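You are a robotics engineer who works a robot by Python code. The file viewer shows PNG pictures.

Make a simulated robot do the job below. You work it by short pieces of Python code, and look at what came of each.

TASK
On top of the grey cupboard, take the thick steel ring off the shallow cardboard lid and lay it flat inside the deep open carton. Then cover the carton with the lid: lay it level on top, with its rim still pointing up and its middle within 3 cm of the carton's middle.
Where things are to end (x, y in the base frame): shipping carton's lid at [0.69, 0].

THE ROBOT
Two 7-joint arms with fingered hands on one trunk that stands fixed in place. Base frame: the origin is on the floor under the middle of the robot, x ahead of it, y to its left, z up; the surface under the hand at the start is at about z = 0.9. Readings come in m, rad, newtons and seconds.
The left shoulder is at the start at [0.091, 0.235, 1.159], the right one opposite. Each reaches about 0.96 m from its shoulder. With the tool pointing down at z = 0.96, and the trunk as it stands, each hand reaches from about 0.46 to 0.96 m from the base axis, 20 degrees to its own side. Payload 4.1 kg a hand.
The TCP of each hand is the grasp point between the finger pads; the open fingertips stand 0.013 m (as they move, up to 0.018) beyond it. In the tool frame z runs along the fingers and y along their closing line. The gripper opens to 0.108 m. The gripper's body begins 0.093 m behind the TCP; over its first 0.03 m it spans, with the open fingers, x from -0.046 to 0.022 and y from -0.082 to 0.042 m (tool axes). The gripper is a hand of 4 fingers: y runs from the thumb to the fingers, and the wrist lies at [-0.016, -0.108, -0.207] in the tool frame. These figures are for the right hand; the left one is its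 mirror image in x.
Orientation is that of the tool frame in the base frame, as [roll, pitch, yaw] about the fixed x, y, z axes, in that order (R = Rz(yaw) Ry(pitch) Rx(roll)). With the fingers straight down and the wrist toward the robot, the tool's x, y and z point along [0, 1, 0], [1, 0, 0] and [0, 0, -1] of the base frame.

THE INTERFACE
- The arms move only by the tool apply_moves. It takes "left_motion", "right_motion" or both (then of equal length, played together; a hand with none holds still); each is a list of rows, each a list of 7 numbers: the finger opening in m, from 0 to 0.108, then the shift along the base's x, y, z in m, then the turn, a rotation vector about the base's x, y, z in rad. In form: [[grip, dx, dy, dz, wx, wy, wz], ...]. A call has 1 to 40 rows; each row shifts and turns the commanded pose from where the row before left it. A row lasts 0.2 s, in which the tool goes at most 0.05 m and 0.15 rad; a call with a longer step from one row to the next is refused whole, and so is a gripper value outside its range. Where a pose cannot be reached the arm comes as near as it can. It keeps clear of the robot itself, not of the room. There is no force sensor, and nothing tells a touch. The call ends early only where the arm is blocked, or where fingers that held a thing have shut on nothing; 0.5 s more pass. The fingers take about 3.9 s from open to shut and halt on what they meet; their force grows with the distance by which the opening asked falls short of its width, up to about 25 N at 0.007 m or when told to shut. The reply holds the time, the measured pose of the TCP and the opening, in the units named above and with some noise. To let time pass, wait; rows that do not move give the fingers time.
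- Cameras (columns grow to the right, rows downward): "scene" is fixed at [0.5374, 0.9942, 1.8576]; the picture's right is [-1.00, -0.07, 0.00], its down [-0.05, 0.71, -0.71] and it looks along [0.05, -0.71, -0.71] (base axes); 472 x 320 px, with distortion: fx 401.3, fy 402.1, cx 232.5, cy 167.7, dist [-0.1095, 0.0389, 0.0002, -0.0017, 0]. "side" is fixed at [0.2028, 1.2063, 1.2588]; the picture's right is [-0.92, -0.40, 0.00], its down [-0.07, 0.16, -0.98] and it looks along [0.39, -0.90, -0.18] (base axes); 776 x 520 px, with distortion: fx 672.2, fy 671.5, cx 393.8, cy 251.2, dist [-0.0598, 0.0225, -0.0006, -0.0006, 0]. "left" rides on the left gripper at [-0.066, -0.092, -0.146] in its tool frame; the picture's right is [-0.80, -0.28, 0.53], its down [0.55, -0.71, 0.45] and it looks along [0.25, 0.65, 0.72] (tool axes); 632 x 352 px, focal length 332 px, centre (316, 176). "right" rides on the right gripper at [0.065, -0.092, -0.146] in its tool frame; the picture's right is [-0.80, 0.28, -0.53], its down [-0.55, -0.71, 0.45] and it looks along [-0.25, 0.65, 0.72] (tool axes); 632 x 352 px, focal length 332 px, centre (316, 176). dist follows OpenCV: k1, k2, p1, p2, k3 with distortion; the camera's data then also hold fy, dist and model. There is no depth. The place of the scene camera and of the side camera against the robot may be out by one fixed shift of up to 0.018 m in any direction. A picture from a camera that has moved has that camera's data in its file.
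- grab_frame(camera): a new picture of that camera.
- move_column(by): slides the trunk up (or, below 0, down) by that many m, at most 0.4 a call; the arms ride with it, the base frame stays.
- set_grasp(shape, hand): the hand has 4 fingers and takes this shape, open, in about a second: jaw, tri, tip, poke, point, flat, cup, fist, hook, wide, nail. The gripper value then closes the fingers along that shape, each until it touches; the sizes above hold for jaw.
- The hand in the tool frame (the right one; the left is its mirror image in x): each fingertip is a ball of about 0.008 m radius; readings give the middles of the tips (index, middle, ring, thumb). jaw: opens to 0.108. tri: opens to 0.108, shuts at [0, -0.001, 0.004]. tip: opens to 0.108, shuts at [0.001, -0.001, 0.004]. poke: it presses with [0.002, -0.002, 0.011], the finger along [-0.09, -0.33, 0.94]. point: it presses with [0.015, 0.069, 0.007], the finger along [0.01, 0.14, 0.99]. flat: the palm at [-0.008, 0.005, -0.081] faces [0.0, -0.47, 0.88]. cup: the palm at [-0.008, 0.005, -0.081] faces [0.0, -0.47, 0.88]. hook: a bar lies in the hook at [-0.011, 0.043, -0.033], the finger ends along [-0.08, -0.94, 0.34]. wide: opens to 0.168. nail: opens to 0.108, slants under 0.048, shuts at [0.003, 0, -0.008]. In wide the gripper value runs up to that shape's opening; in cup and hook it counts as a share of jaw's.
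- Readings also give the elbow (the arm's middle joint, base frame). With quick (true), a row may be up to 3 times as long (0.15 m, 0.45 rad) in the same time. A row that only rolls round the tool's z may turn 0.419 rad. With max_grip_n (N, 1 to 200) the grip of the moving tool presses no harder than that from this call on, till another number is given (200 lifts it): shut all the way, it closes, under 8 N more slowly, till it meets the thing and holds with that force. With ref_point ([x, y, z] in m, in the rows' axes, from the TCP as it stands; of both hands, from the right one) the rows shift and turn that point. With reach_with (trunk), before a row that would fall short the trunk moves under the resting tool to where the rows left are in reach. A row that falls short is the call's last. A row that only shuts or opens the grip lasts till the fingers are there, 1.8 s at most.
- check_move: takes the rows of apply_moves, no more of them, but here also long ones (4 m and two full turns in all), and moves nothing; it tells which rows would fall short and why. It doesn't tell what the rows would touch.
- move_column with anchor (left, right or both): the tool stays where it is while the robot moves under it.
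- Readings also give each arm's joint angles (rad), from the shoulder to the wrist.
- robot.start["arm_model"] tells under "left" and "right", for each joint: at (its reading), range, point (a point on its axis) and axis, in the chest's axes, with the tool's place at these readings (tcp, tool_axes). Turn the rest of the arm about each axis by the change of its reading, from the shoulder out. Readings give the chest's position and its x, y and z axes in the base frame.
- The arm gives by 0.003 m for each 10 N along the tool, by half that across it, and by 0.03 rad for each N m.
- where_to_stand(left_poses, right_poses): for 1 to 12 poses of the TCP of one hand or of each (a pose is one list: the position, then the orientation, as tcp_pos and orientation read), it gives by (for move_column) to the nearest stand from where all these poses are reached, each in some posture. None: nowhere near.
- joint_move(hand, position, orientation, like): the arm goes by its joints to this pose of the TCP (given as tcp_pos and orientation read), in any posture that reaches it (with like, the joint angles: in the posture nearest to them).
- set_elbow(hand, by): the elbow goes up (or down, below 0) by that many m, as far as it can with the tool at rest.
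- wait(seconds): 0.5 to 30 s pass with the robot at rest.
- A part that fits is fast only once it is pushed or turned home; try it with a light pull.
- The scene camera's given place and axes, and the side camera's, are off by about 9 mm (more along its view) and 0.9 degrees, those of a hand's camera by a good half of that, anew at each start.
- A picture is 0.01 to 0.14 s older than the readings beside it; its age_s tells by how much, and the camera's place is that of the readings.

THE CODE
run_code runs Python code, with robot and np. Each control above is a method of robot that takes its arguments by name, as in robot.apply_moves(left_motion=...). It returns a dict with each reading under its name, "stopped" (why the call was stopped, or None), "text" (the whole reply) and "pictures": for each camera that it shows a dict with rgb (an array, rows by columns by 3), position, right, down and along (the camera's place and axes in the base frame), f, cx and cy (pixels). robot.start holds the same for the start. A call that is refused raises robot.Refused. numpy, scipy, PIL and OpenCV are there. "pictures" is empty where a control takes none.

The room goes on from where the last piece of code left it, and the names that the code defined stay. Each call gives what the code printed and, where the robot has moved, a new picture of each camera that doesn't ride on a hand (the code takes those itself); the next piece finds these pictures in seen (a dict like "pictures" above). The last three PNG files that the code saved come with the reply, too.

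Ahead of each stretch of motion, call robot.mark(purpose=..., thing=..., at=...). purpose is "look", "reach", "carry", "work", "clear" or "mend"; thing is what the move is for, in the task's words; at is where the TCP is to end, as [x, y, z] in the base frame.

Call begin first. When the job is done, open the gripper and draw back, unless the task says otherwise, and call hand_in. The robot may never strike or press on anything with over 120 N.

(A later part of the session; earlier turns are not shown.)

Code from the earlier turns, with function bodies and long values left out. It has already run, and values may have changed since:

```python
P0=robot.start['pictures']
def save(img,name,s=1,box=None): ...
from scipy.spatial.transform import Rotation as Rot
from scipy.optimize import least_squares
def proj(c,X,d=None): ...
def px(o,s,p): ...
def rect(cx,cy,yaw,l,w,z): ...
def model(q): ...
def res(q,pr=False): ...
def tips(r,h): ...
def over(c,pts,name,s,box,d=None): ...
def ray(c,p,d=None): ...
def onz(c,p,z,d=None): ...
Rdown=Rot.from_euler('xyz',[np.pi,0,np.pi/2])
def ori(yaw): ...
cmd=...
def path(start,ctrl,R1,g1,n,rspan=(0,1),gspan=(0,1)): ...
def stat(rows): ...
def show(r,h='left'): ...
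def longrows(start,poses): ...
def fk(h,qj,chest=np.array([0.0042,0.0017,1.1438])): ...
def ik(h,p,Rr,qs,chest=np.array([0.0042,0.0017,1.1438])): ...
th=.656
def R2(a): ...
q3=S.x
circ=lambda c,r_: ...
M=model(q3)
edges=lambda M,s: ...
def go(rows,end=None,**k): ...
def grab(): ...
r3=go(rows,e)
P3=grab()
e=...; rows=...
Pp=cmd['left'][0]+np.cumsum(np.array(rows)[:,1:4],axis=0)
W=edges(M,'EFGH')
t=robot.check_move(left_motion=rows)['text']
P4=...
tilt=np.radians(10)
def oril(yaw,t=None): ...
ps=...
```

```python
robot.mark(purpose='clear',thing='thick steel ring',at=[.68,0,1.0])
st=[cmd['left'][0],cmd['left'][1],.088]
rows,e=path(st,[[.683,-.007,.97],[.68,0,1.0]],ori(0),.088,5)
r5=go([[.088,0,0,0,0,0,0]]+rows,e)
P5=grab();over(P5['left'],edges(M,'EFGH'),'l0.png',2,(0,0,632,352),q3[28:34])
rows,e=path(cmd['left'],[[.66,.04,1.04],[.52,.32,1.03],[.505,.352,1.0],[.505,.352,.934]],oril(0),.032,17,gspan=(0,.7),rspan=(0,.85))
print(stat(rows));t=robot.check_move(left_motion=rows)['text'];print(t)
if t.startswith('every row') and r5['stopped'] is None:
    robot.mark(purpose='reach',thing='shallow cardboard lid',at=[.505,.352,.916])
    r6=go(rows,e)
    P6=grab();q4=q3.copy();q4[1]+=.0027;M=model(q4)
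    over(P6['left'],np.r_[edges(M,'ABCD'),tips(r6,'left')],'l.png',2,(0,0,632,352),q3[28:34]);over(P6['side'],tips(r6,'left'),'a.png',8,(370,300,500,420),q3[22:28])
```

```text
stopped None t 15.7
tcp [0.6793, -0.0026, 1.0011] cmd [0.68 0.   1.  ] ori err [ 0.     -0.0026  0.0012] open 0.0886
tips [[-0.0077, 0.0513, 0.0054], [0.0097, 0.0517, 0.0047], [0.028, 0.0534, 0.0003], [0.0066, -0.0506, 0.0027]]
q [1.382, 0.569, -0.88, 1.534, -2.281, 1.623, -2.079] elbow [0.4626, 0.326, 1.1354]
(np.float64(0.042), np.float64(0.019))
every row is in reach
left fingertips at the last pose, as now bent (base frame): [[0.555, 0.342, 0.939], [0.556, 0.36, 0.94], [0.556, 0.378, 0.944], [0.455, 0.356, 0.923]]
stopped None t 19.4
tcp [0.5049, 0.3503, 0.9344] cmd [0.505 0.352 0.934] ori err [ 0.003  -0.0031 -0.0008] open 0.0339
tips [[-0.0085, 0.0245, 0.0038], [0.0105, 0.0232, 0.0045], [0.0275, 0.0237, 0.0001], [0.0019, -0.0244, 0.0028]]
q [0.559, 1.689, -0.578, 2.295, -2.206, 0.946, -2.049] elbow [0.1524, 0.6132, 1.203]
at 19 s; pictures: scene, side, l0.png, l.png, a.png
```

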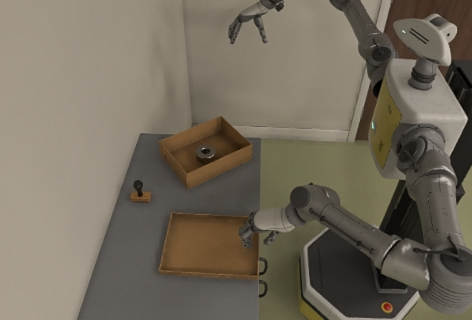

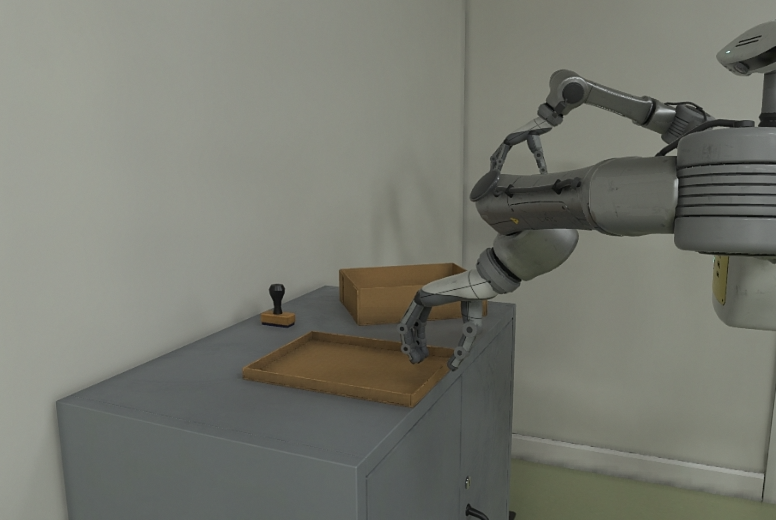

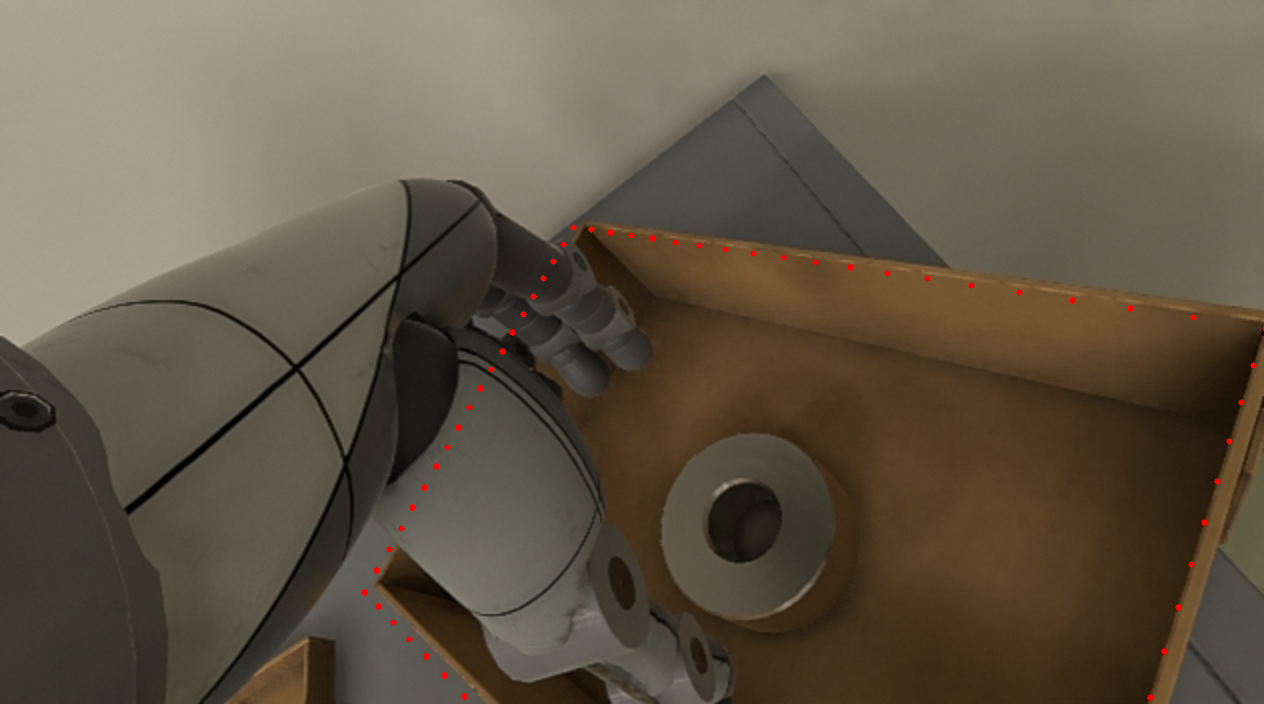

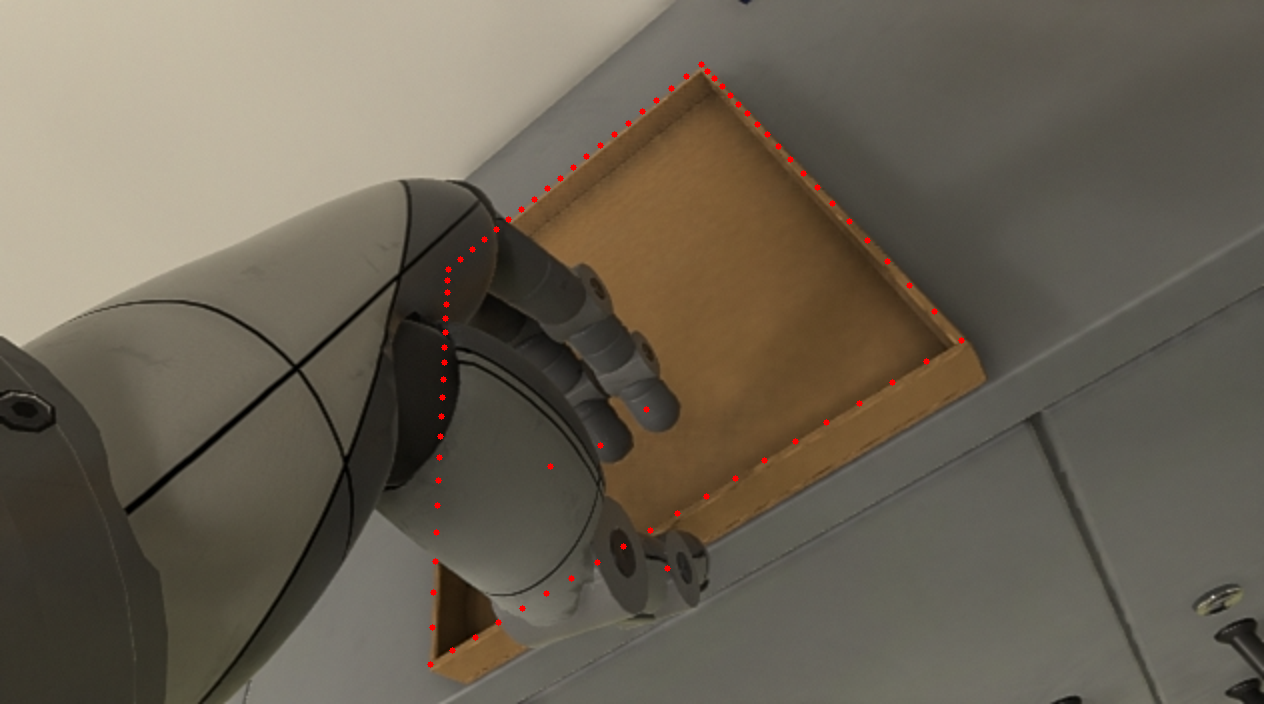

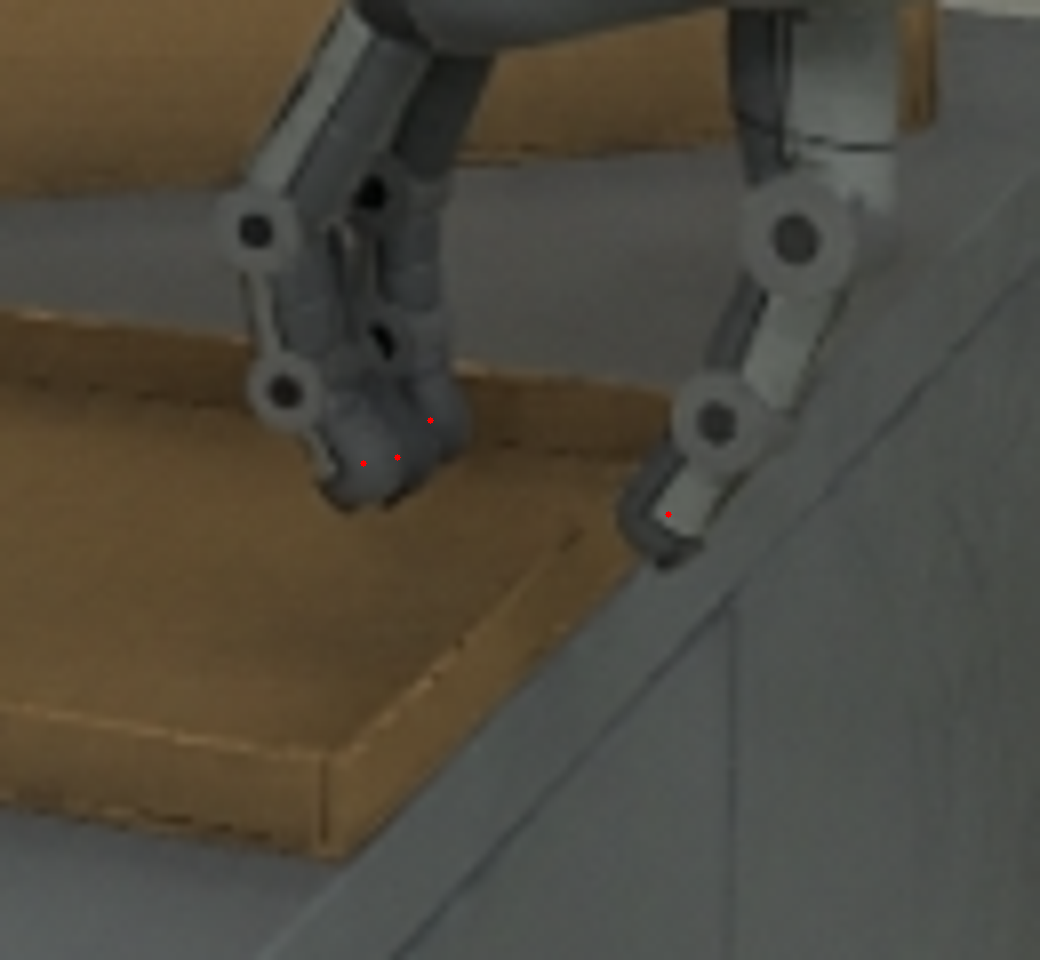

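```python
P6=grab()
save(P6['left']['rgb'],'l.png',6,(280,20,510,230));save(P6['left']['rgb'],'l2.png',6,(200,190,400,352));over(P6['scene'],tips(r6,'left'),'b.png',12,(220,200,300,290),q3[16:22])
```

```text
at 19 s; pictures: l.png, l2.png, b.png
```

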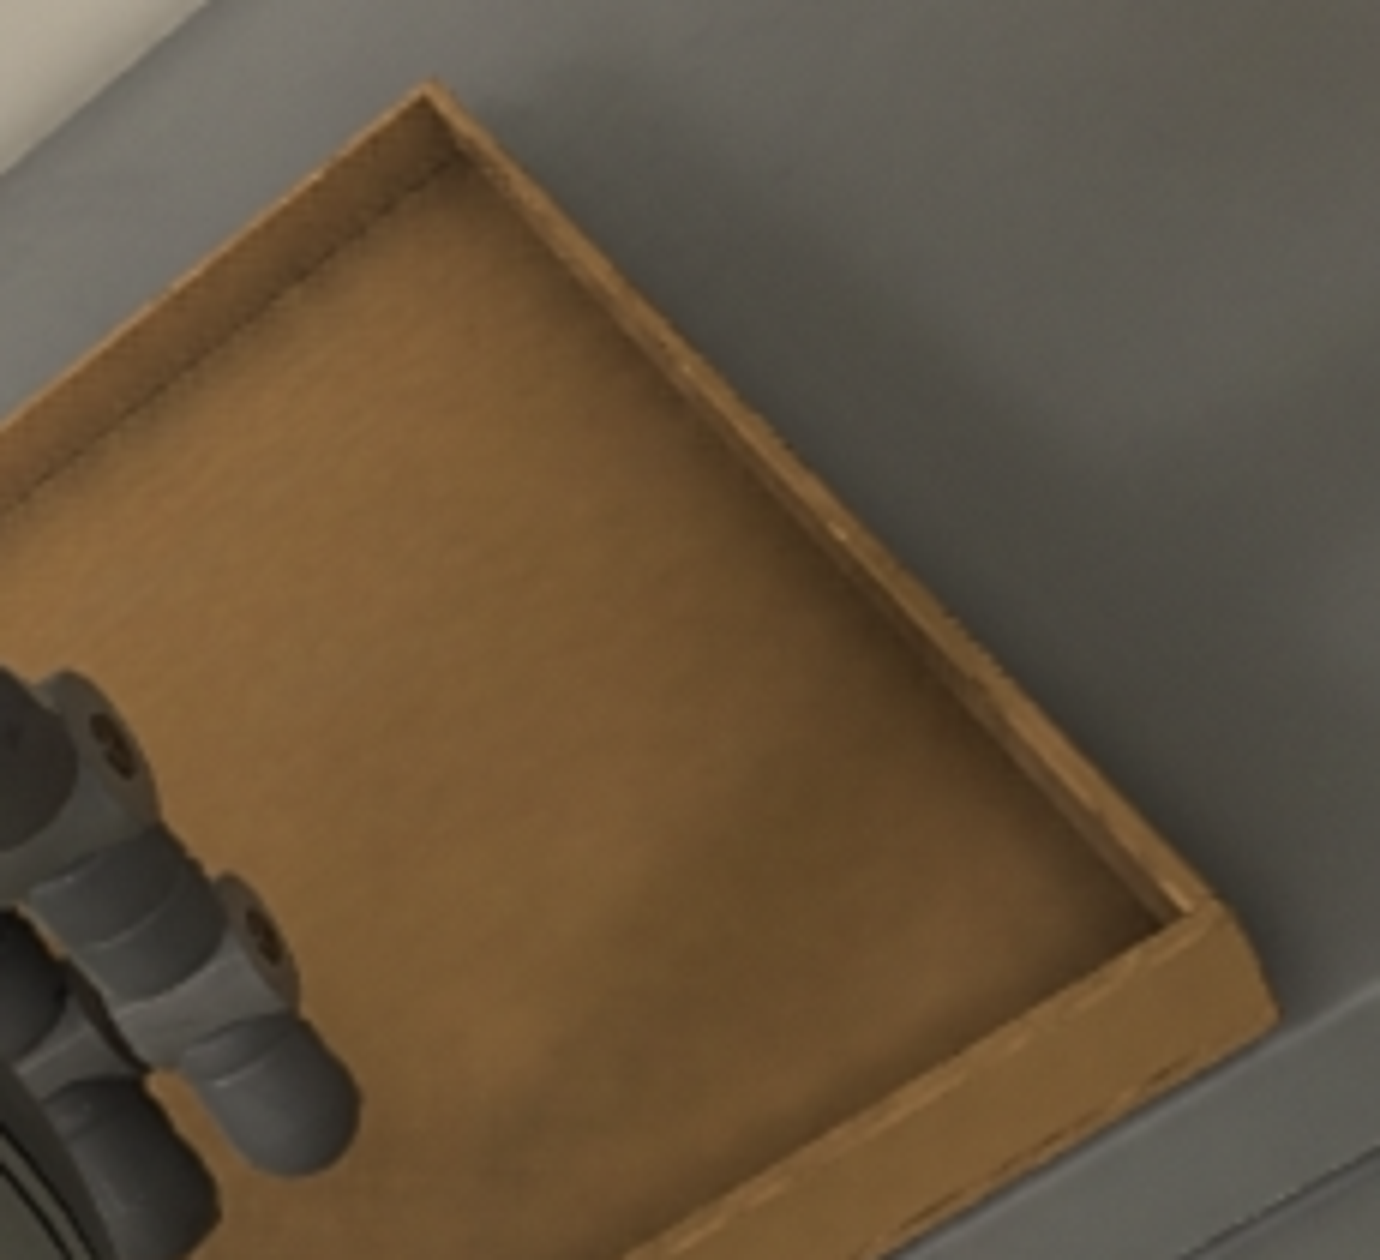

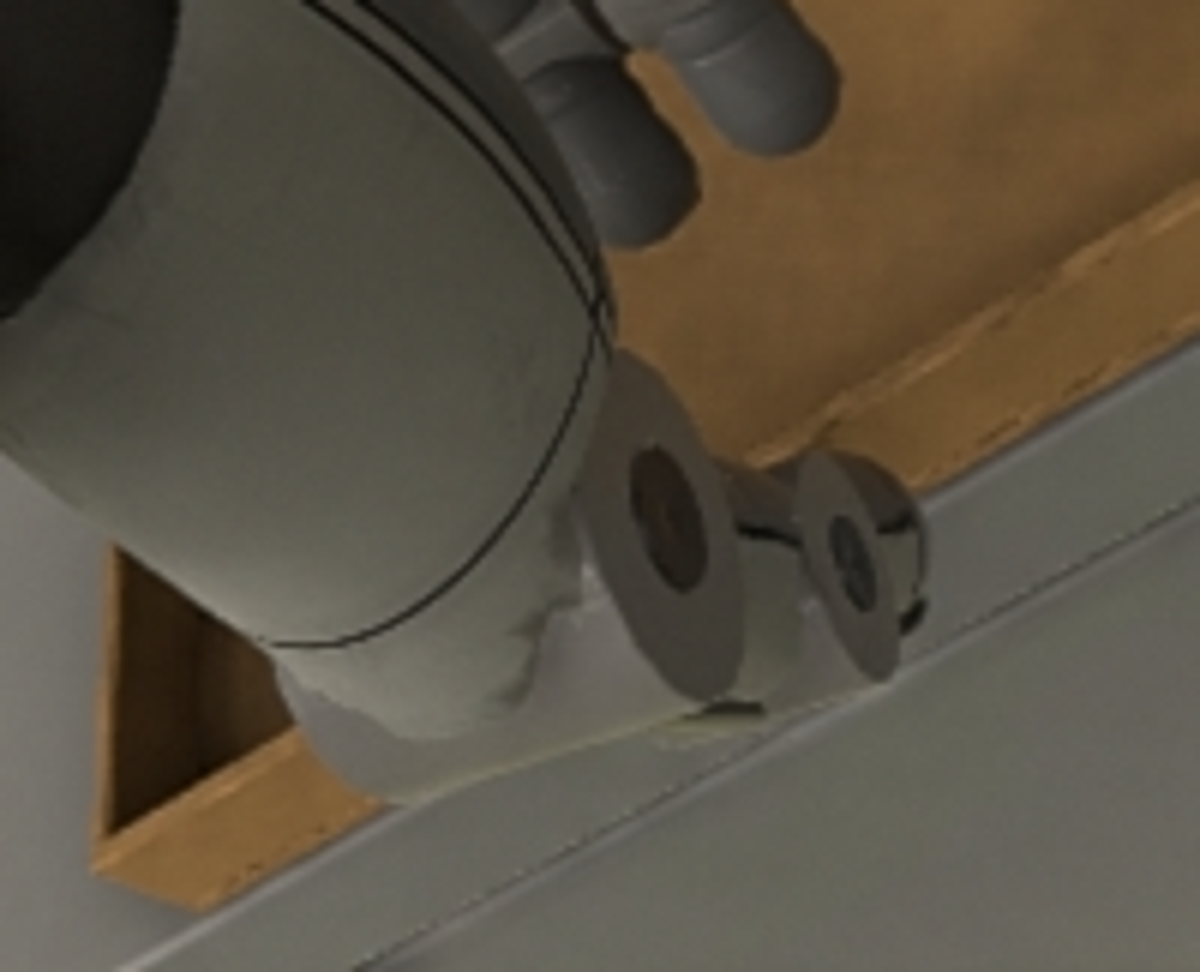

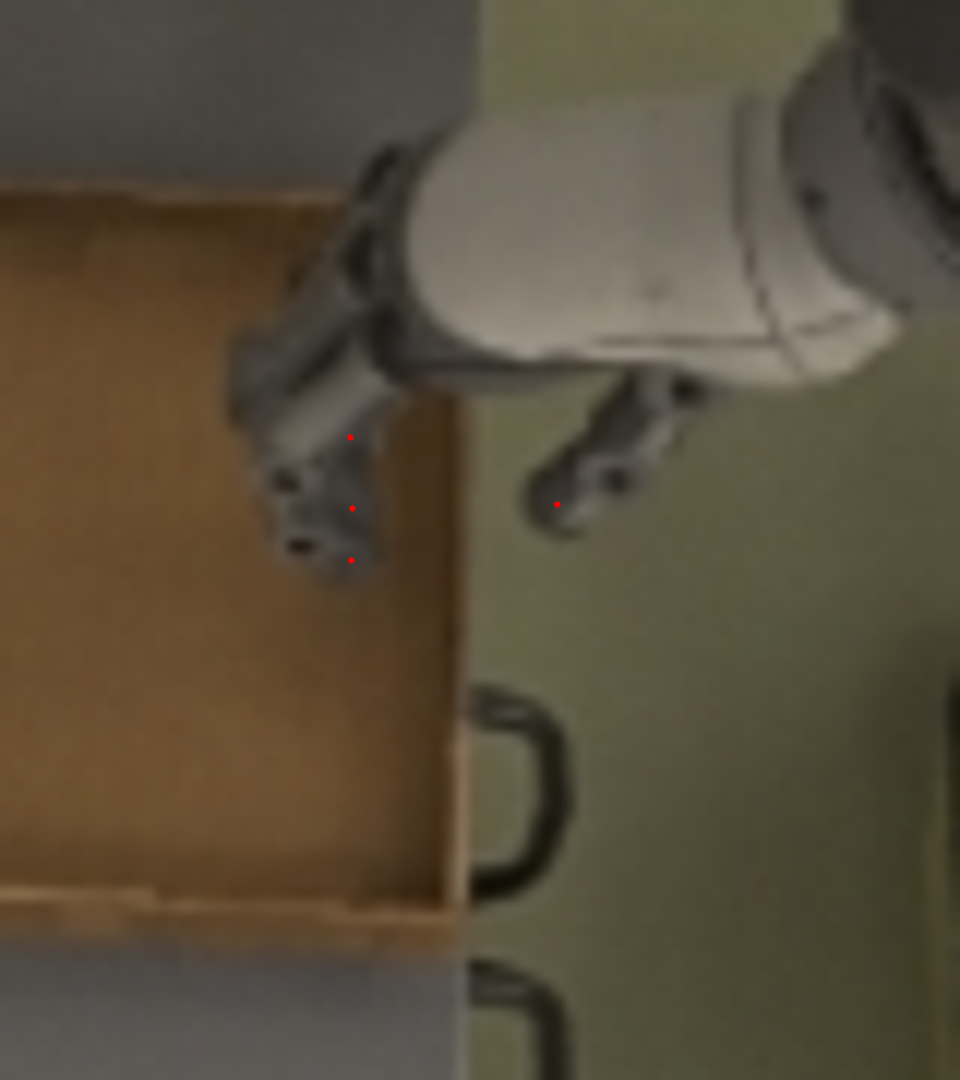

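```python
o6=[('A',px((280,20),6,(431,77))),('D',px((280,20),6,(1230,905))),('Db',px((280,20),6,(1283,1018))),('C',px((200,190),6,(89,868))),('Cb',px((200,190),6,(203,913)))]
def f(d): return np.r_[np.concatenate([proj(P6['left'],M[n],d)[0]-p for n,p in o6])/.7,(d[:3]-q3[28:31])/.005,(d[3:]-q3[31:34])/.008]
s=least_squares(f,q3[28:34]);d6=s.x;print(d6,s.fun.round(1))
def tri(rs,w=None):
    A=np.zeros((3,3));b=np.zeros(3)
    for i,(o,v) in enumerate(rs):
        v=v/np.linalg.norm(v);Pm=(np.eye(3)-np.outer(v,v))*(1 if w is None else w[i]);A+=Pm;b+=Pm@o
    X=np.linalg.solve(A,b);return X,[np.linalg.norm(np.cross(X-o,v/np.linalg.norm(v))).round(4) for o,v in rs]
print(tri([ray(P6['left'],px((280,20),6,(296,1112)),d6),ray(P6['side'],px((370,300),8,(432,420)),q3[22:28])]))
print(tri([ray(P6['left'],px((200,190),6,(840,540)),d6),ray(P6['side'],px((370,300),8,(660,517)),q3[22:28]),ray(P6['scene'],px((220,200),12,(562,500)),q3[16:22])]))
print(tips(r6,'left'));print(M['C'],M['D'])
# floor thickness from the inner corner at A
for z in(.902,.903,.904,.905): print(z,onz(P6['left'],px((280,20),6,(461,153)),z,d6)-M['A'])
print(onz(P6['left'],px((280,20),6,(428,96)),M['A'][2],d6)-M['A'],onz(P6['left'],px((280,20),6,(1187,912)),M['A'][2],d6)-M['D'],onz(P6['left'],px((200,190),6,(108,838)),M['A'][2],d6)-M['C'])
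```

```text
[-0.0031 -0.0026 -0.0038 -0.0001  0.0016 -0.0002] [ 0.4 -0.1  0.6  1.6 -0.7 -2.   1.3  1.  -1.5 -0.7 -0.2 -0.1  0.5 -0.3  0.2  0.1]
(array([0.53  , 0.3392, 0.9339]), [np.float64(0.0003), np.float64(0.0003)])
(array([0.4828, 0.3498, 0.9264]), [np.float64(0.0019), np.float64(0.0012), np.float64(0.0024)])
[[0.5297 0.3418 0.935 ]
 [0.5285 0.3608 0.9341]
 [0.5283 0.3778 0.9386]
 [0.4814 0.3522 0.9273]]
[0.5035 0.4531 0.9162] [0.5041 0.2565 0.9162]
0.902 [-0.0027  0.0032 -0.0142]
0.903 [-0.005   0.0033 -0.0132]
0.904 [-0.0072  0.0035 -0.0122]
0.905 [-0.0095  0.0036 -0.0112]
[-0.0058  0.0029  0.    ] [0.0025 0.0028 0.    ] [ 0.0031 -0.002   0.    ]
at 19 s; pictures: none, as the robot has not moved
```

```python
robot.mark(purpose='reach',thing='shallow cardboard lid',at=[.504,.354,.915])
rows,e=path(cmd['left'],[[.5038,.355,.9148]],oril(0),.02,4)
e[2]=0
r7=go(rows+[[0,0,0,0,0,0,0]],e)
P7=grab();save(P7['left']['rgb'],'l.png',2);over(P7['side'],tips(r7,'left'),'a.png',5,(230,270,500,430),q3[22:28]);print(tips(r7,'left'))
```

```text
stopped None t 22.0
tcp [0.5028, 0.3536, 0.9152] cmd [0.5038 0.355  0.9148] ori err [ 0.003  -0.0031 -0.0008] open 0.0
tips [[-0.0101, 0.0074, 0.0056], [0.0094, 0.0059, 0.0043], [0.0265, 0.0045, -0.0002], [-0.0009, -0.0066, 0.0035]]
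q [0.525, 1.672, -0.593, 2.293, -2.265, 0.929, -2.026] elbow [0.1509, 0.6117, 1.1915]
[[0.5111 0.3435 0.911 ]
 [0.5094 0.363  0.912 ]
 [0.5072 0.3801 0.9163]
 [0.4969 0.3527 0.9106]]
at 22 s; pictures: scene, side, l.png, a.png
```

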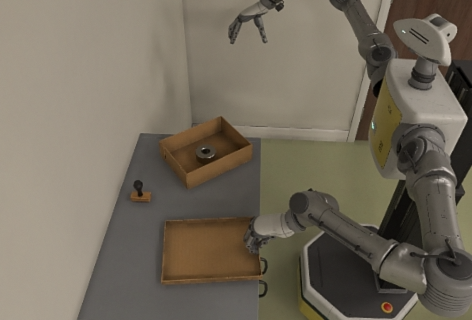

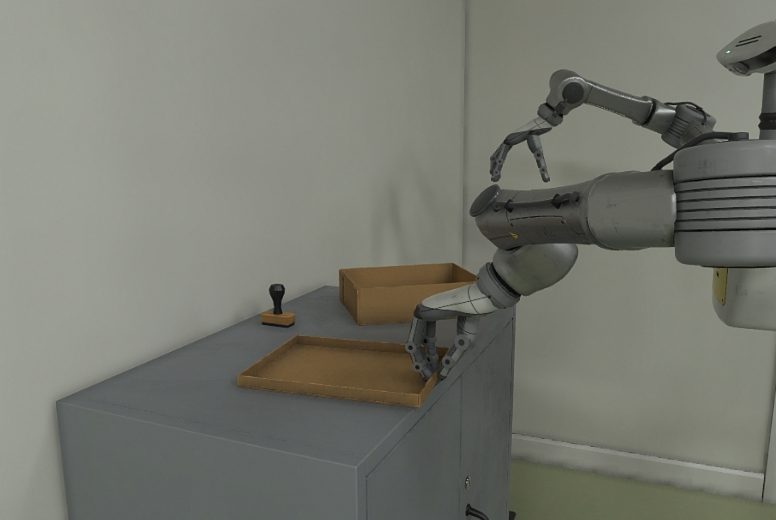

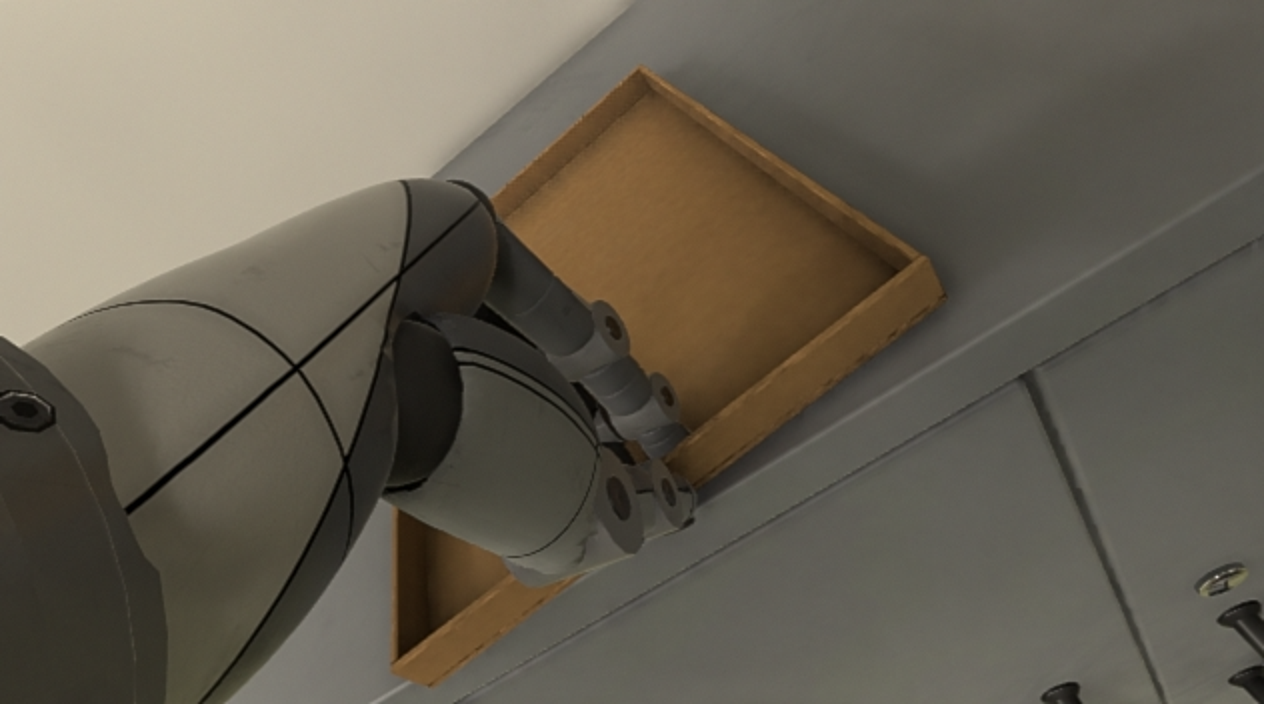

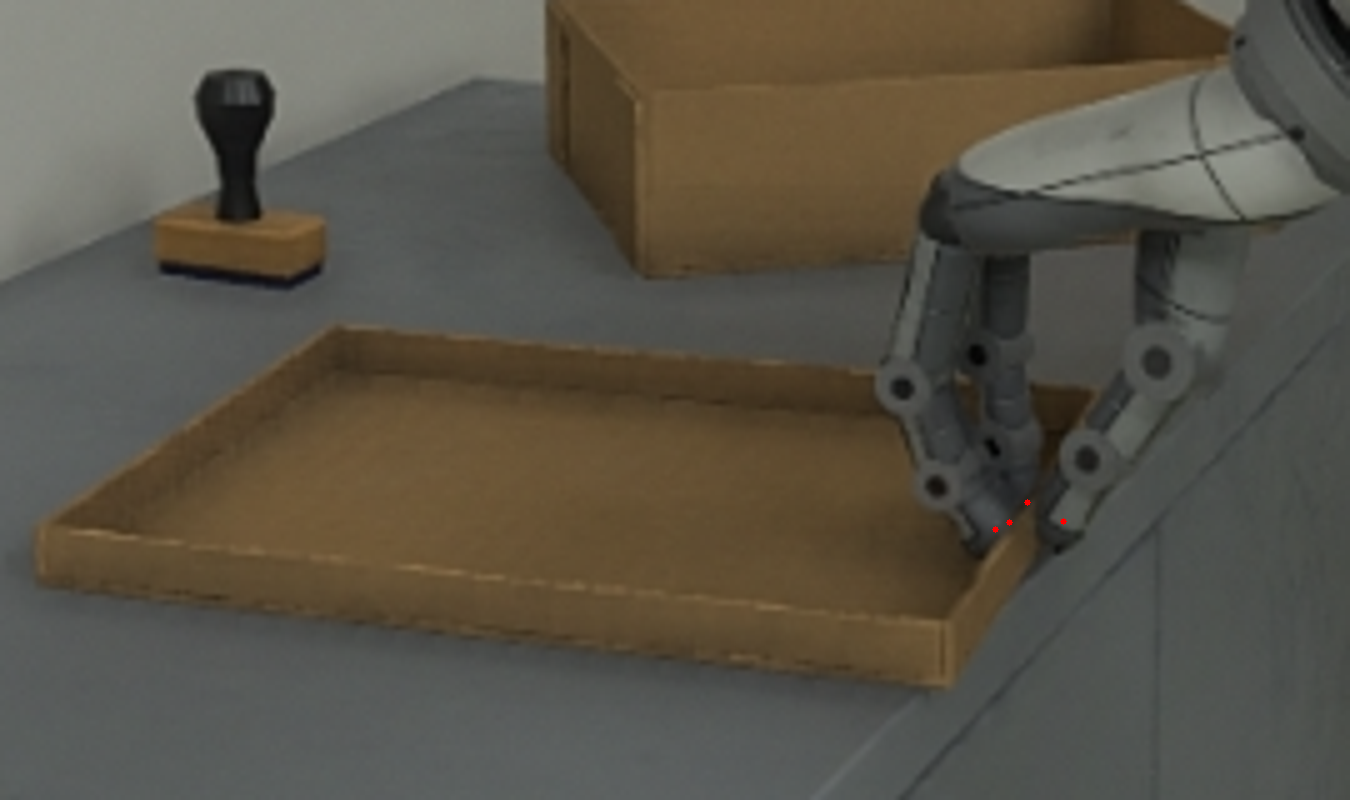

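```python
robot.mark(purpose='carry',thing='shallow cardboard lid',at=[.586,-.083,.982])
rows,e=path(cmd['left'],[cmd['left'][0]+[0,0,.04]],oril(0),0,6)
r8=go(rows,e)
P8=grab();save(P8['left']['rgb'],'l.png',2);over(P8['side'],tips(r8,'left'),'a.png',5,(230,270,500,430),q3[22:28]);save(P8['scene']['rgb'],'s.png',5,(110,100,290,300))
```

```text
stopped None t 23.7
tcp [0.503, 0.3527, 0.9557] cmd [0.5038 0.355  0.9548] ori err [ 0.003  -0.0011 -0.0008] open 0.0
tips [[-0.0103, 0.0063, 0.0058], [0.0094, 0.0059, 0.0043], [0.0269, 0.0063, 0.0005], [-0.0009, -0.0066, 0.0035]]
q [0.579, 1.731, -0.557, 2.29, -2.133, 0.939, -2.08] elbow [0.1452, 0.6142, 1.2201]
at 24 s; pictures: scene, side, l.png, a.png, s.png
```

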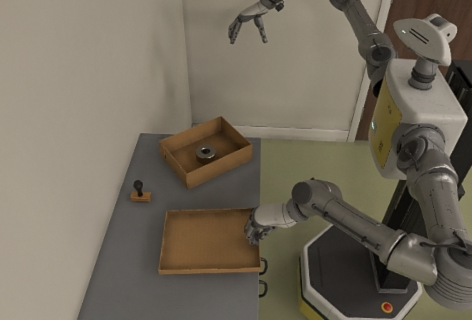

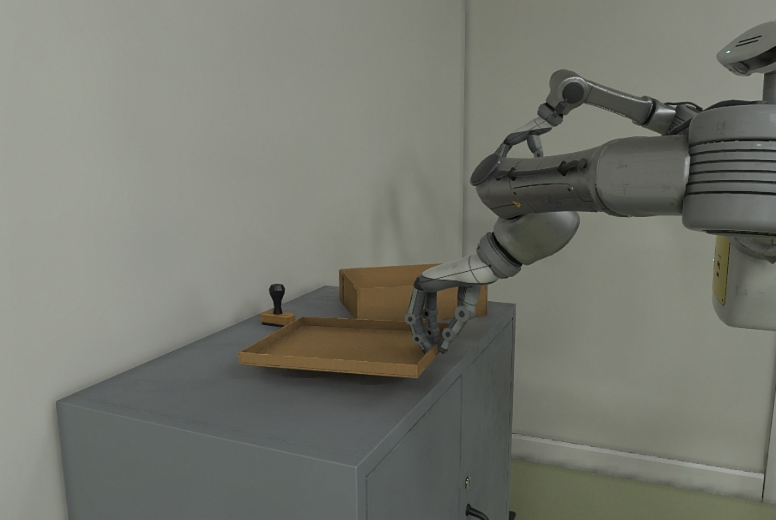

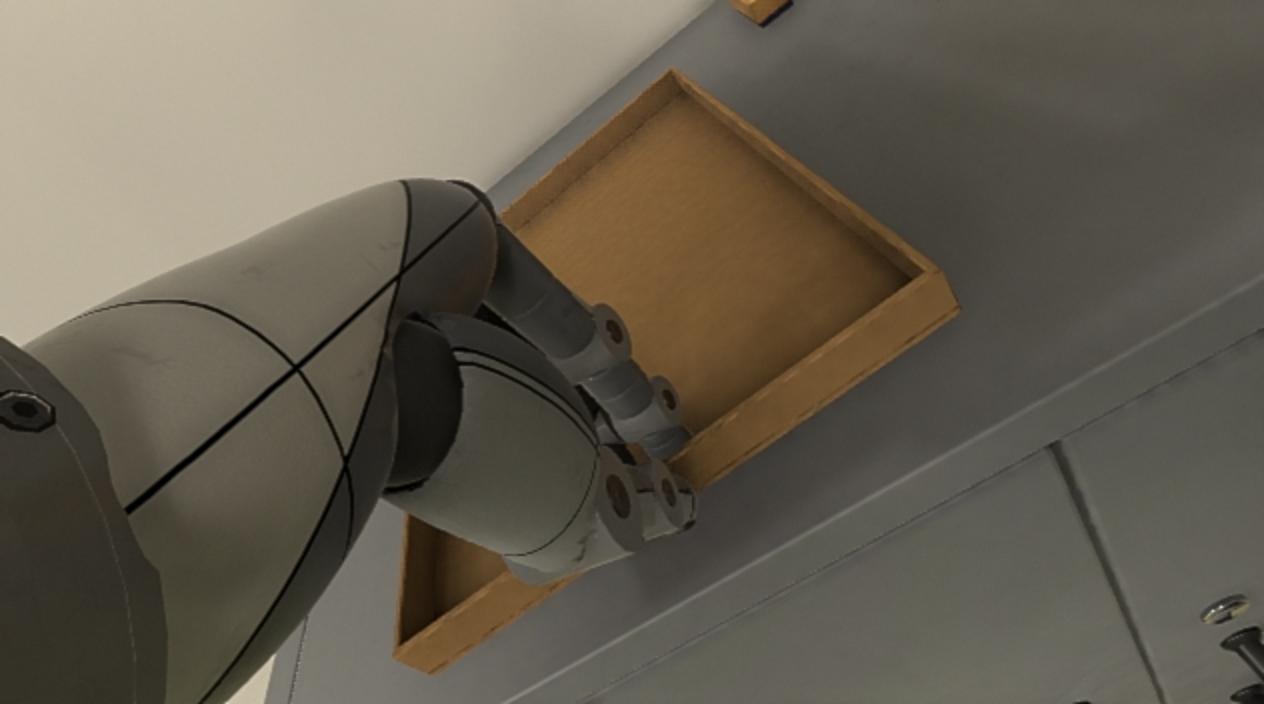

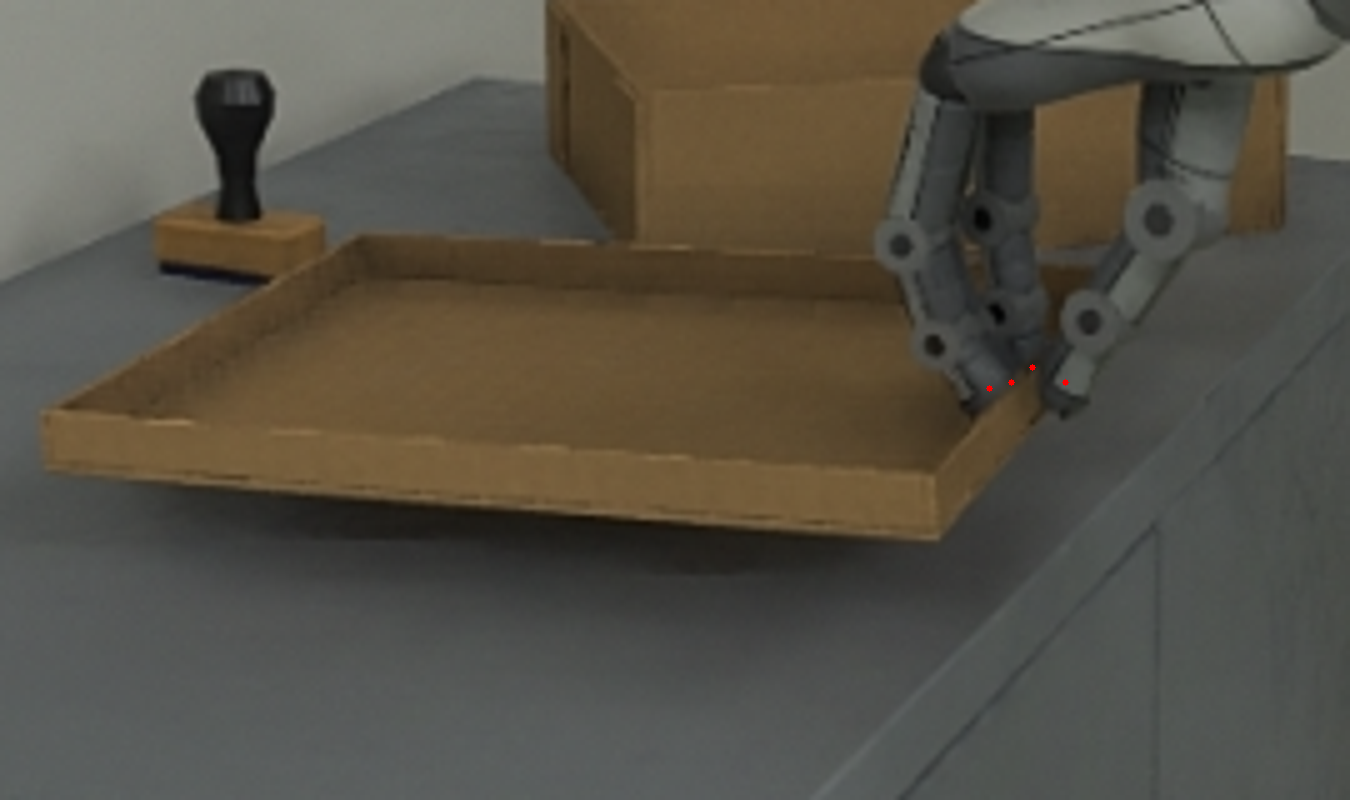

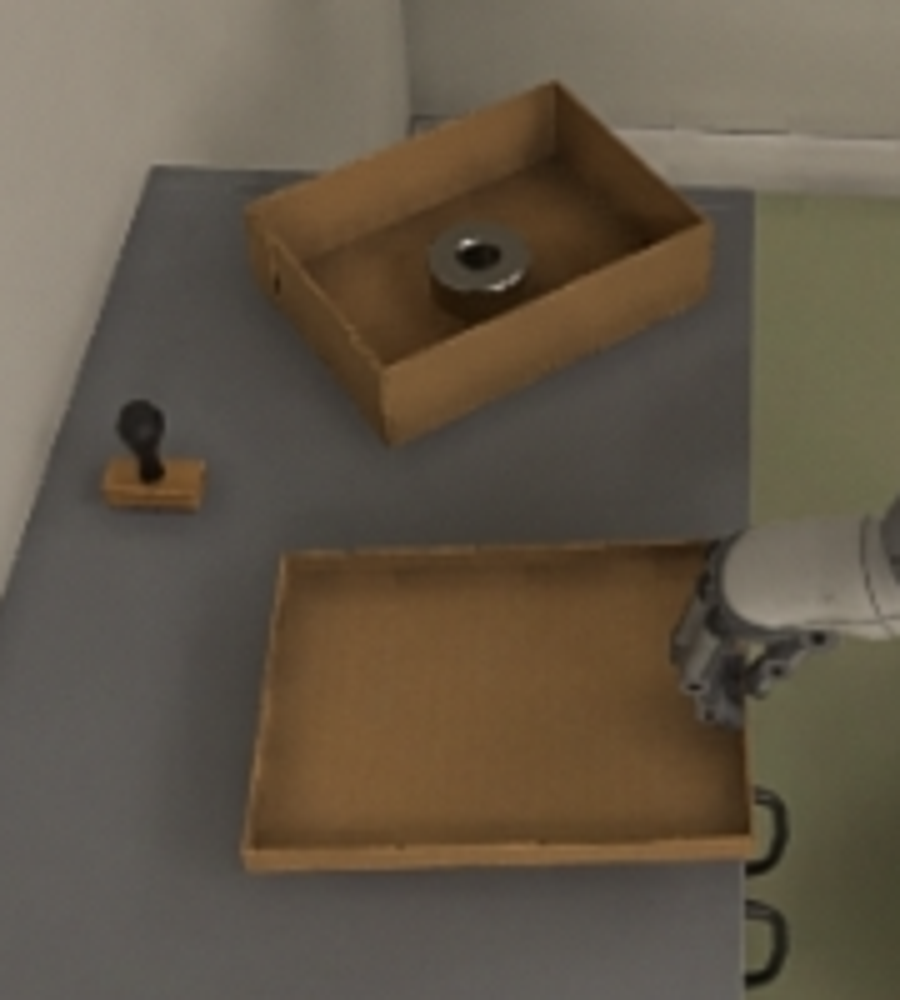

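```python
ll,lw,lh=q3[4:7]
LP={}
for n,p in zip('ABCD',rect(0,0,0,ll,lw,lh)): LP[n]=p;LP[n+'b']=np.r_[p[:2],0]
DC=dict(scene=q3[16:22],side=q3[22:28],left=d6)
def fitlid(P,ob,x0):
    def f(x):
        Rl=Rot.from_euler('xyz',x[3:6]);r=[]
        for cn,n,p in ob:
            d=DC[cn]+(x[6:] if cn=='left' else 0)
            r+=list((proj(P[cn],x[:3]+Rl.apply(LP[n]),d)[0]-p)/(1 if cn=='left' else .5))
        return np.r_[r,x[6:9]/.003,x[9:]/.004]
    s=least_squares(f,np.r_[x0,np.zeros(6)]);print('lid',s.x,'res',s.fun.round(1));return s.x[:3],Rot.from_euler('xyz',s.x[3:6])
ob=[('side',n,px((230,270),5,p)) for n,p in dict(A=(358,234),B=(43,413),Bb=(45,470),C=(936,477),Cb=(937,541)).items()]
ob+=[('scene',n,px((110,100),5,p)) for n,p in dict(A=(281,552),B=(244,851),C=(755,836)).items()]
ob+=[('left',n,px((0,0),2,p)) for n,p in dict(A=(673,67),D=(943,270),Db=(961,309),C=(393,656),Cb=(435,675)).items()]
lp,lR=fitlid(P8,ob,[.63,.37,.94,0,0,.1])
Rt=Rot.from_euler('xyz',r8['left_orientation']);relp=Rt.inv().apply(lp-r8['left_tcp_pos']);relR=Rt.inv()*lR
stamp,_=tri([ray(P0['side'],px((230,250),5,(236,172)),DC['side']),ray(P0['left'],px((390,0),5,(119,370)),DC['left'])]);print('stamp top',stamp,_)
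goalR=Rot.from_euler('z',q3[9]);goalp=np.r_[q3[7:9],q3[0]+q3[12]]
Rg=goalR*relR.inv();pg=goalp-Rg.apply(relp);print('goal tcp',pg,Rg.as_euler('xyz'))
pg=pg+[0,.001,0]
rows,e=path(cmd['left'],[[.505,.35,1.03],[.52,.25,1.04],[pg[0],pg[1]+.02,1.04],pg+[0,0,.018]],Rg,0,26,rspan=(.1,.92))
p,R=cmd['left'][0].copy(),cmd['left'][1];Wc=edges(M,'EFGH');LE=edges(LP,['Ab','Bb','Cb','Db'])
for w in rows:
    p=p+w[1:4];R=Rot.from_rotvec(w[4:])*R;X=p+R.apply(relp+relR.apply(LE))
    print(p,'low %.3f carton %.3f stamp %.3f'%(X[:,2].min(),np.linalg.norm(X[:,None]-Wc[None],axis=2).min(),np.linalg.norm(X-stamp,axis=1).min()))
print(stat(rows),robot.check_move(left_motion=rows)['text'])
```

```text
lid [ 0.6341  0.3616  0.9338  0.0049  0.0398  0.0793  0.0018 -0.0006 -0.0022 -0.0003  0.0007  0.0034] res [ 0.3  0.2 -0.5  0.3  0.5 -0.8 -0.4  0.8  0.  -1.   1.   0.8  0.9  0.4 -1.4 -0.1 -0.5 -0.1 -0.1 -0.   0.2 -0.3  1.1  0.9 -0.9 -0.5  0.6 -0.2 -0.7
 -0.1  0.2  0.9]
stamp top [0.8668 0.1983 0.9746] [np.float64(0.0002), np.float64(0.0002)]
goal tcp [ 0.5829 -0.0814  0.9837] [ 2.9259 -0.0013  2.1491]
[0.5038 0.3549 0.9566] low 0.929 carton 0.129 stamp 0.131
[0.5039 0.3544 0.962 ] low 0.934 carton 0.127 stamp 0.129
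[0.5042 0.3531 0.9708] low 0.943 carton 0.124 stamp 0.126
[0.5047 0.3502 0.9827] low 0.955 carton 0.121 stamp 0.122
[0.5057 0.3441 0.9968] low 0.970 carton 0.117 stamp 0.117
[0.5077 0.3326 1.0111] low 0.984 carton 0.111 stamp 0.111
[0.5106 0.3151 1.0224] low 0.996 carton 0.101 stamp 0.102
[0.5145 0.2931 1.0296] low 1.003 carton 0.088 stamp 0.093
[0.5189 0.2682 1.0337] low 1.008 carton 0.074 stamp 0.083
[0.5237 0.2415 1.0359] low 1.011 carton 0.061 stamp 0.076
[0.5289 0.2134 1.0371] low 1.013 carton 0.051 stamp 0.072
[0.5344 0.1845 1.0378] low 1.014 carton 0.050 stamp 0.071
[0.5401 0.1552 1.0383] low 1.016 carton 0.050 stamp 0.073
[0.5457 0.1259 1.0384] low 1.017 carton 0.051 stamp 0.076
[0.5514 0.097  1.0381] low 1.017 carton 0.051 stamp 0.080
[0.5568 0.069  1.0373] low 1.017 carton 0.051 stamp 0.085
[0.5619 0.0423 1.036 ] low 1.017 carton 0.050 stamp 0.091
[0.5667 0.0172 1.034 ] low 1.015 carton 0.049 stamp 0.098
[ 0.571  -0.0058  1.0313] low 1.013 carton 0.047 stamp 0.105
[ 0.5748 -0.0263  1.0278] low 1.010 carton 0.043 stamp 0.112
[ 0.5779 -0.044   1.0235] low 1.006 carton 0.040 stamp 0.119
[ 0.5802 -0.0584  1.0185] low 1.002 carton 0.035 stamp 0.125
[ 0.5818 -0.0692  1.013 ] low 0.996 carton 0.029 stamp 0.129
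[ 0.5827 -0.0761  1.0075] low 0.991 carton 0.024 stamp 0.132
[ 0.5829 -0.0795  1.0033] low 0.987 carton 0.020 stamp 0.134
[ 0.5829 -0.0804  1.0017] low 0.985 carton 0.018 stamp 0.134
(np.float64(0.0299), np.float64(0.043)) every row is in reach
left fingertips at the last pose, as now bent (base frame): [[0.593, -0.087, 0.998], [0.582, -0.07, 0.999], [0.572, -0.056, 1.003], [0.577, -0.086, 0.998]]
at 24 s; pictures: scene, side
```

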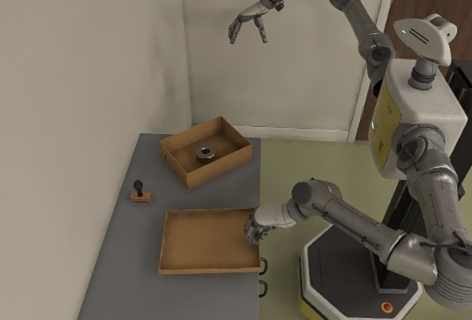

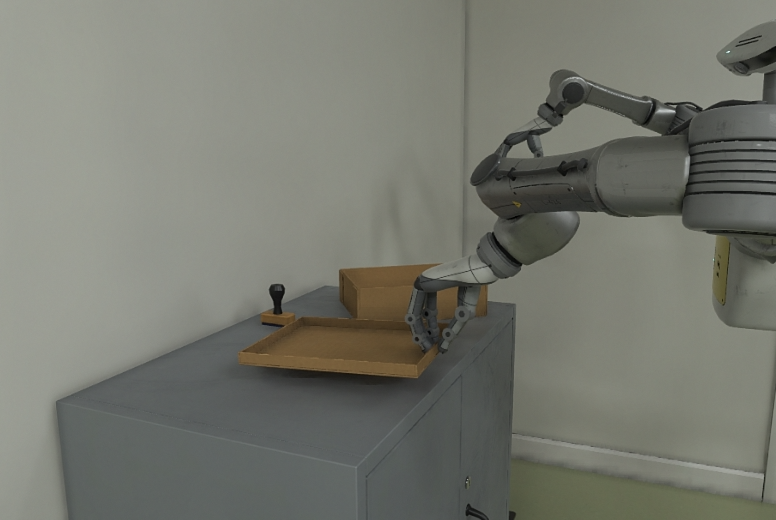

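```python
robot.mark(purpose='carry',thing='shallow cardboard lid',at=pg.tolist())
r9=go(rows,e)
P9=grab();save(P9['left']['rgb'],'l.png',2);save(P9['side']['rgb'],'a.png',7,(320,220,510,340));save(P9['scene']['rgb'],'s.png',9,(145,100,275,200))
```

```text
stopped None t 30.1
tcp [0.582, -0.0816, 1.0025] cmd [ 0.5829 -0.0804  1.0017] ori err [-0.0023 -0.0026 -0.0021] open 0.0
tips [[-0.008, 0.0072, 0.0049], [0.0094, 0.0059, 0.0043], [0.0261, 0.005, -0.0004], [-0.0009, -0.0066, 0.0035]]
q [1.976, 0.312, -1.59, 1.525, -1.885, 1.738, -1.004] elbow [0.4427, 0.161, 1.3096]
at 30 s; pictures: scene, side, l.png, a.png, s.png
```

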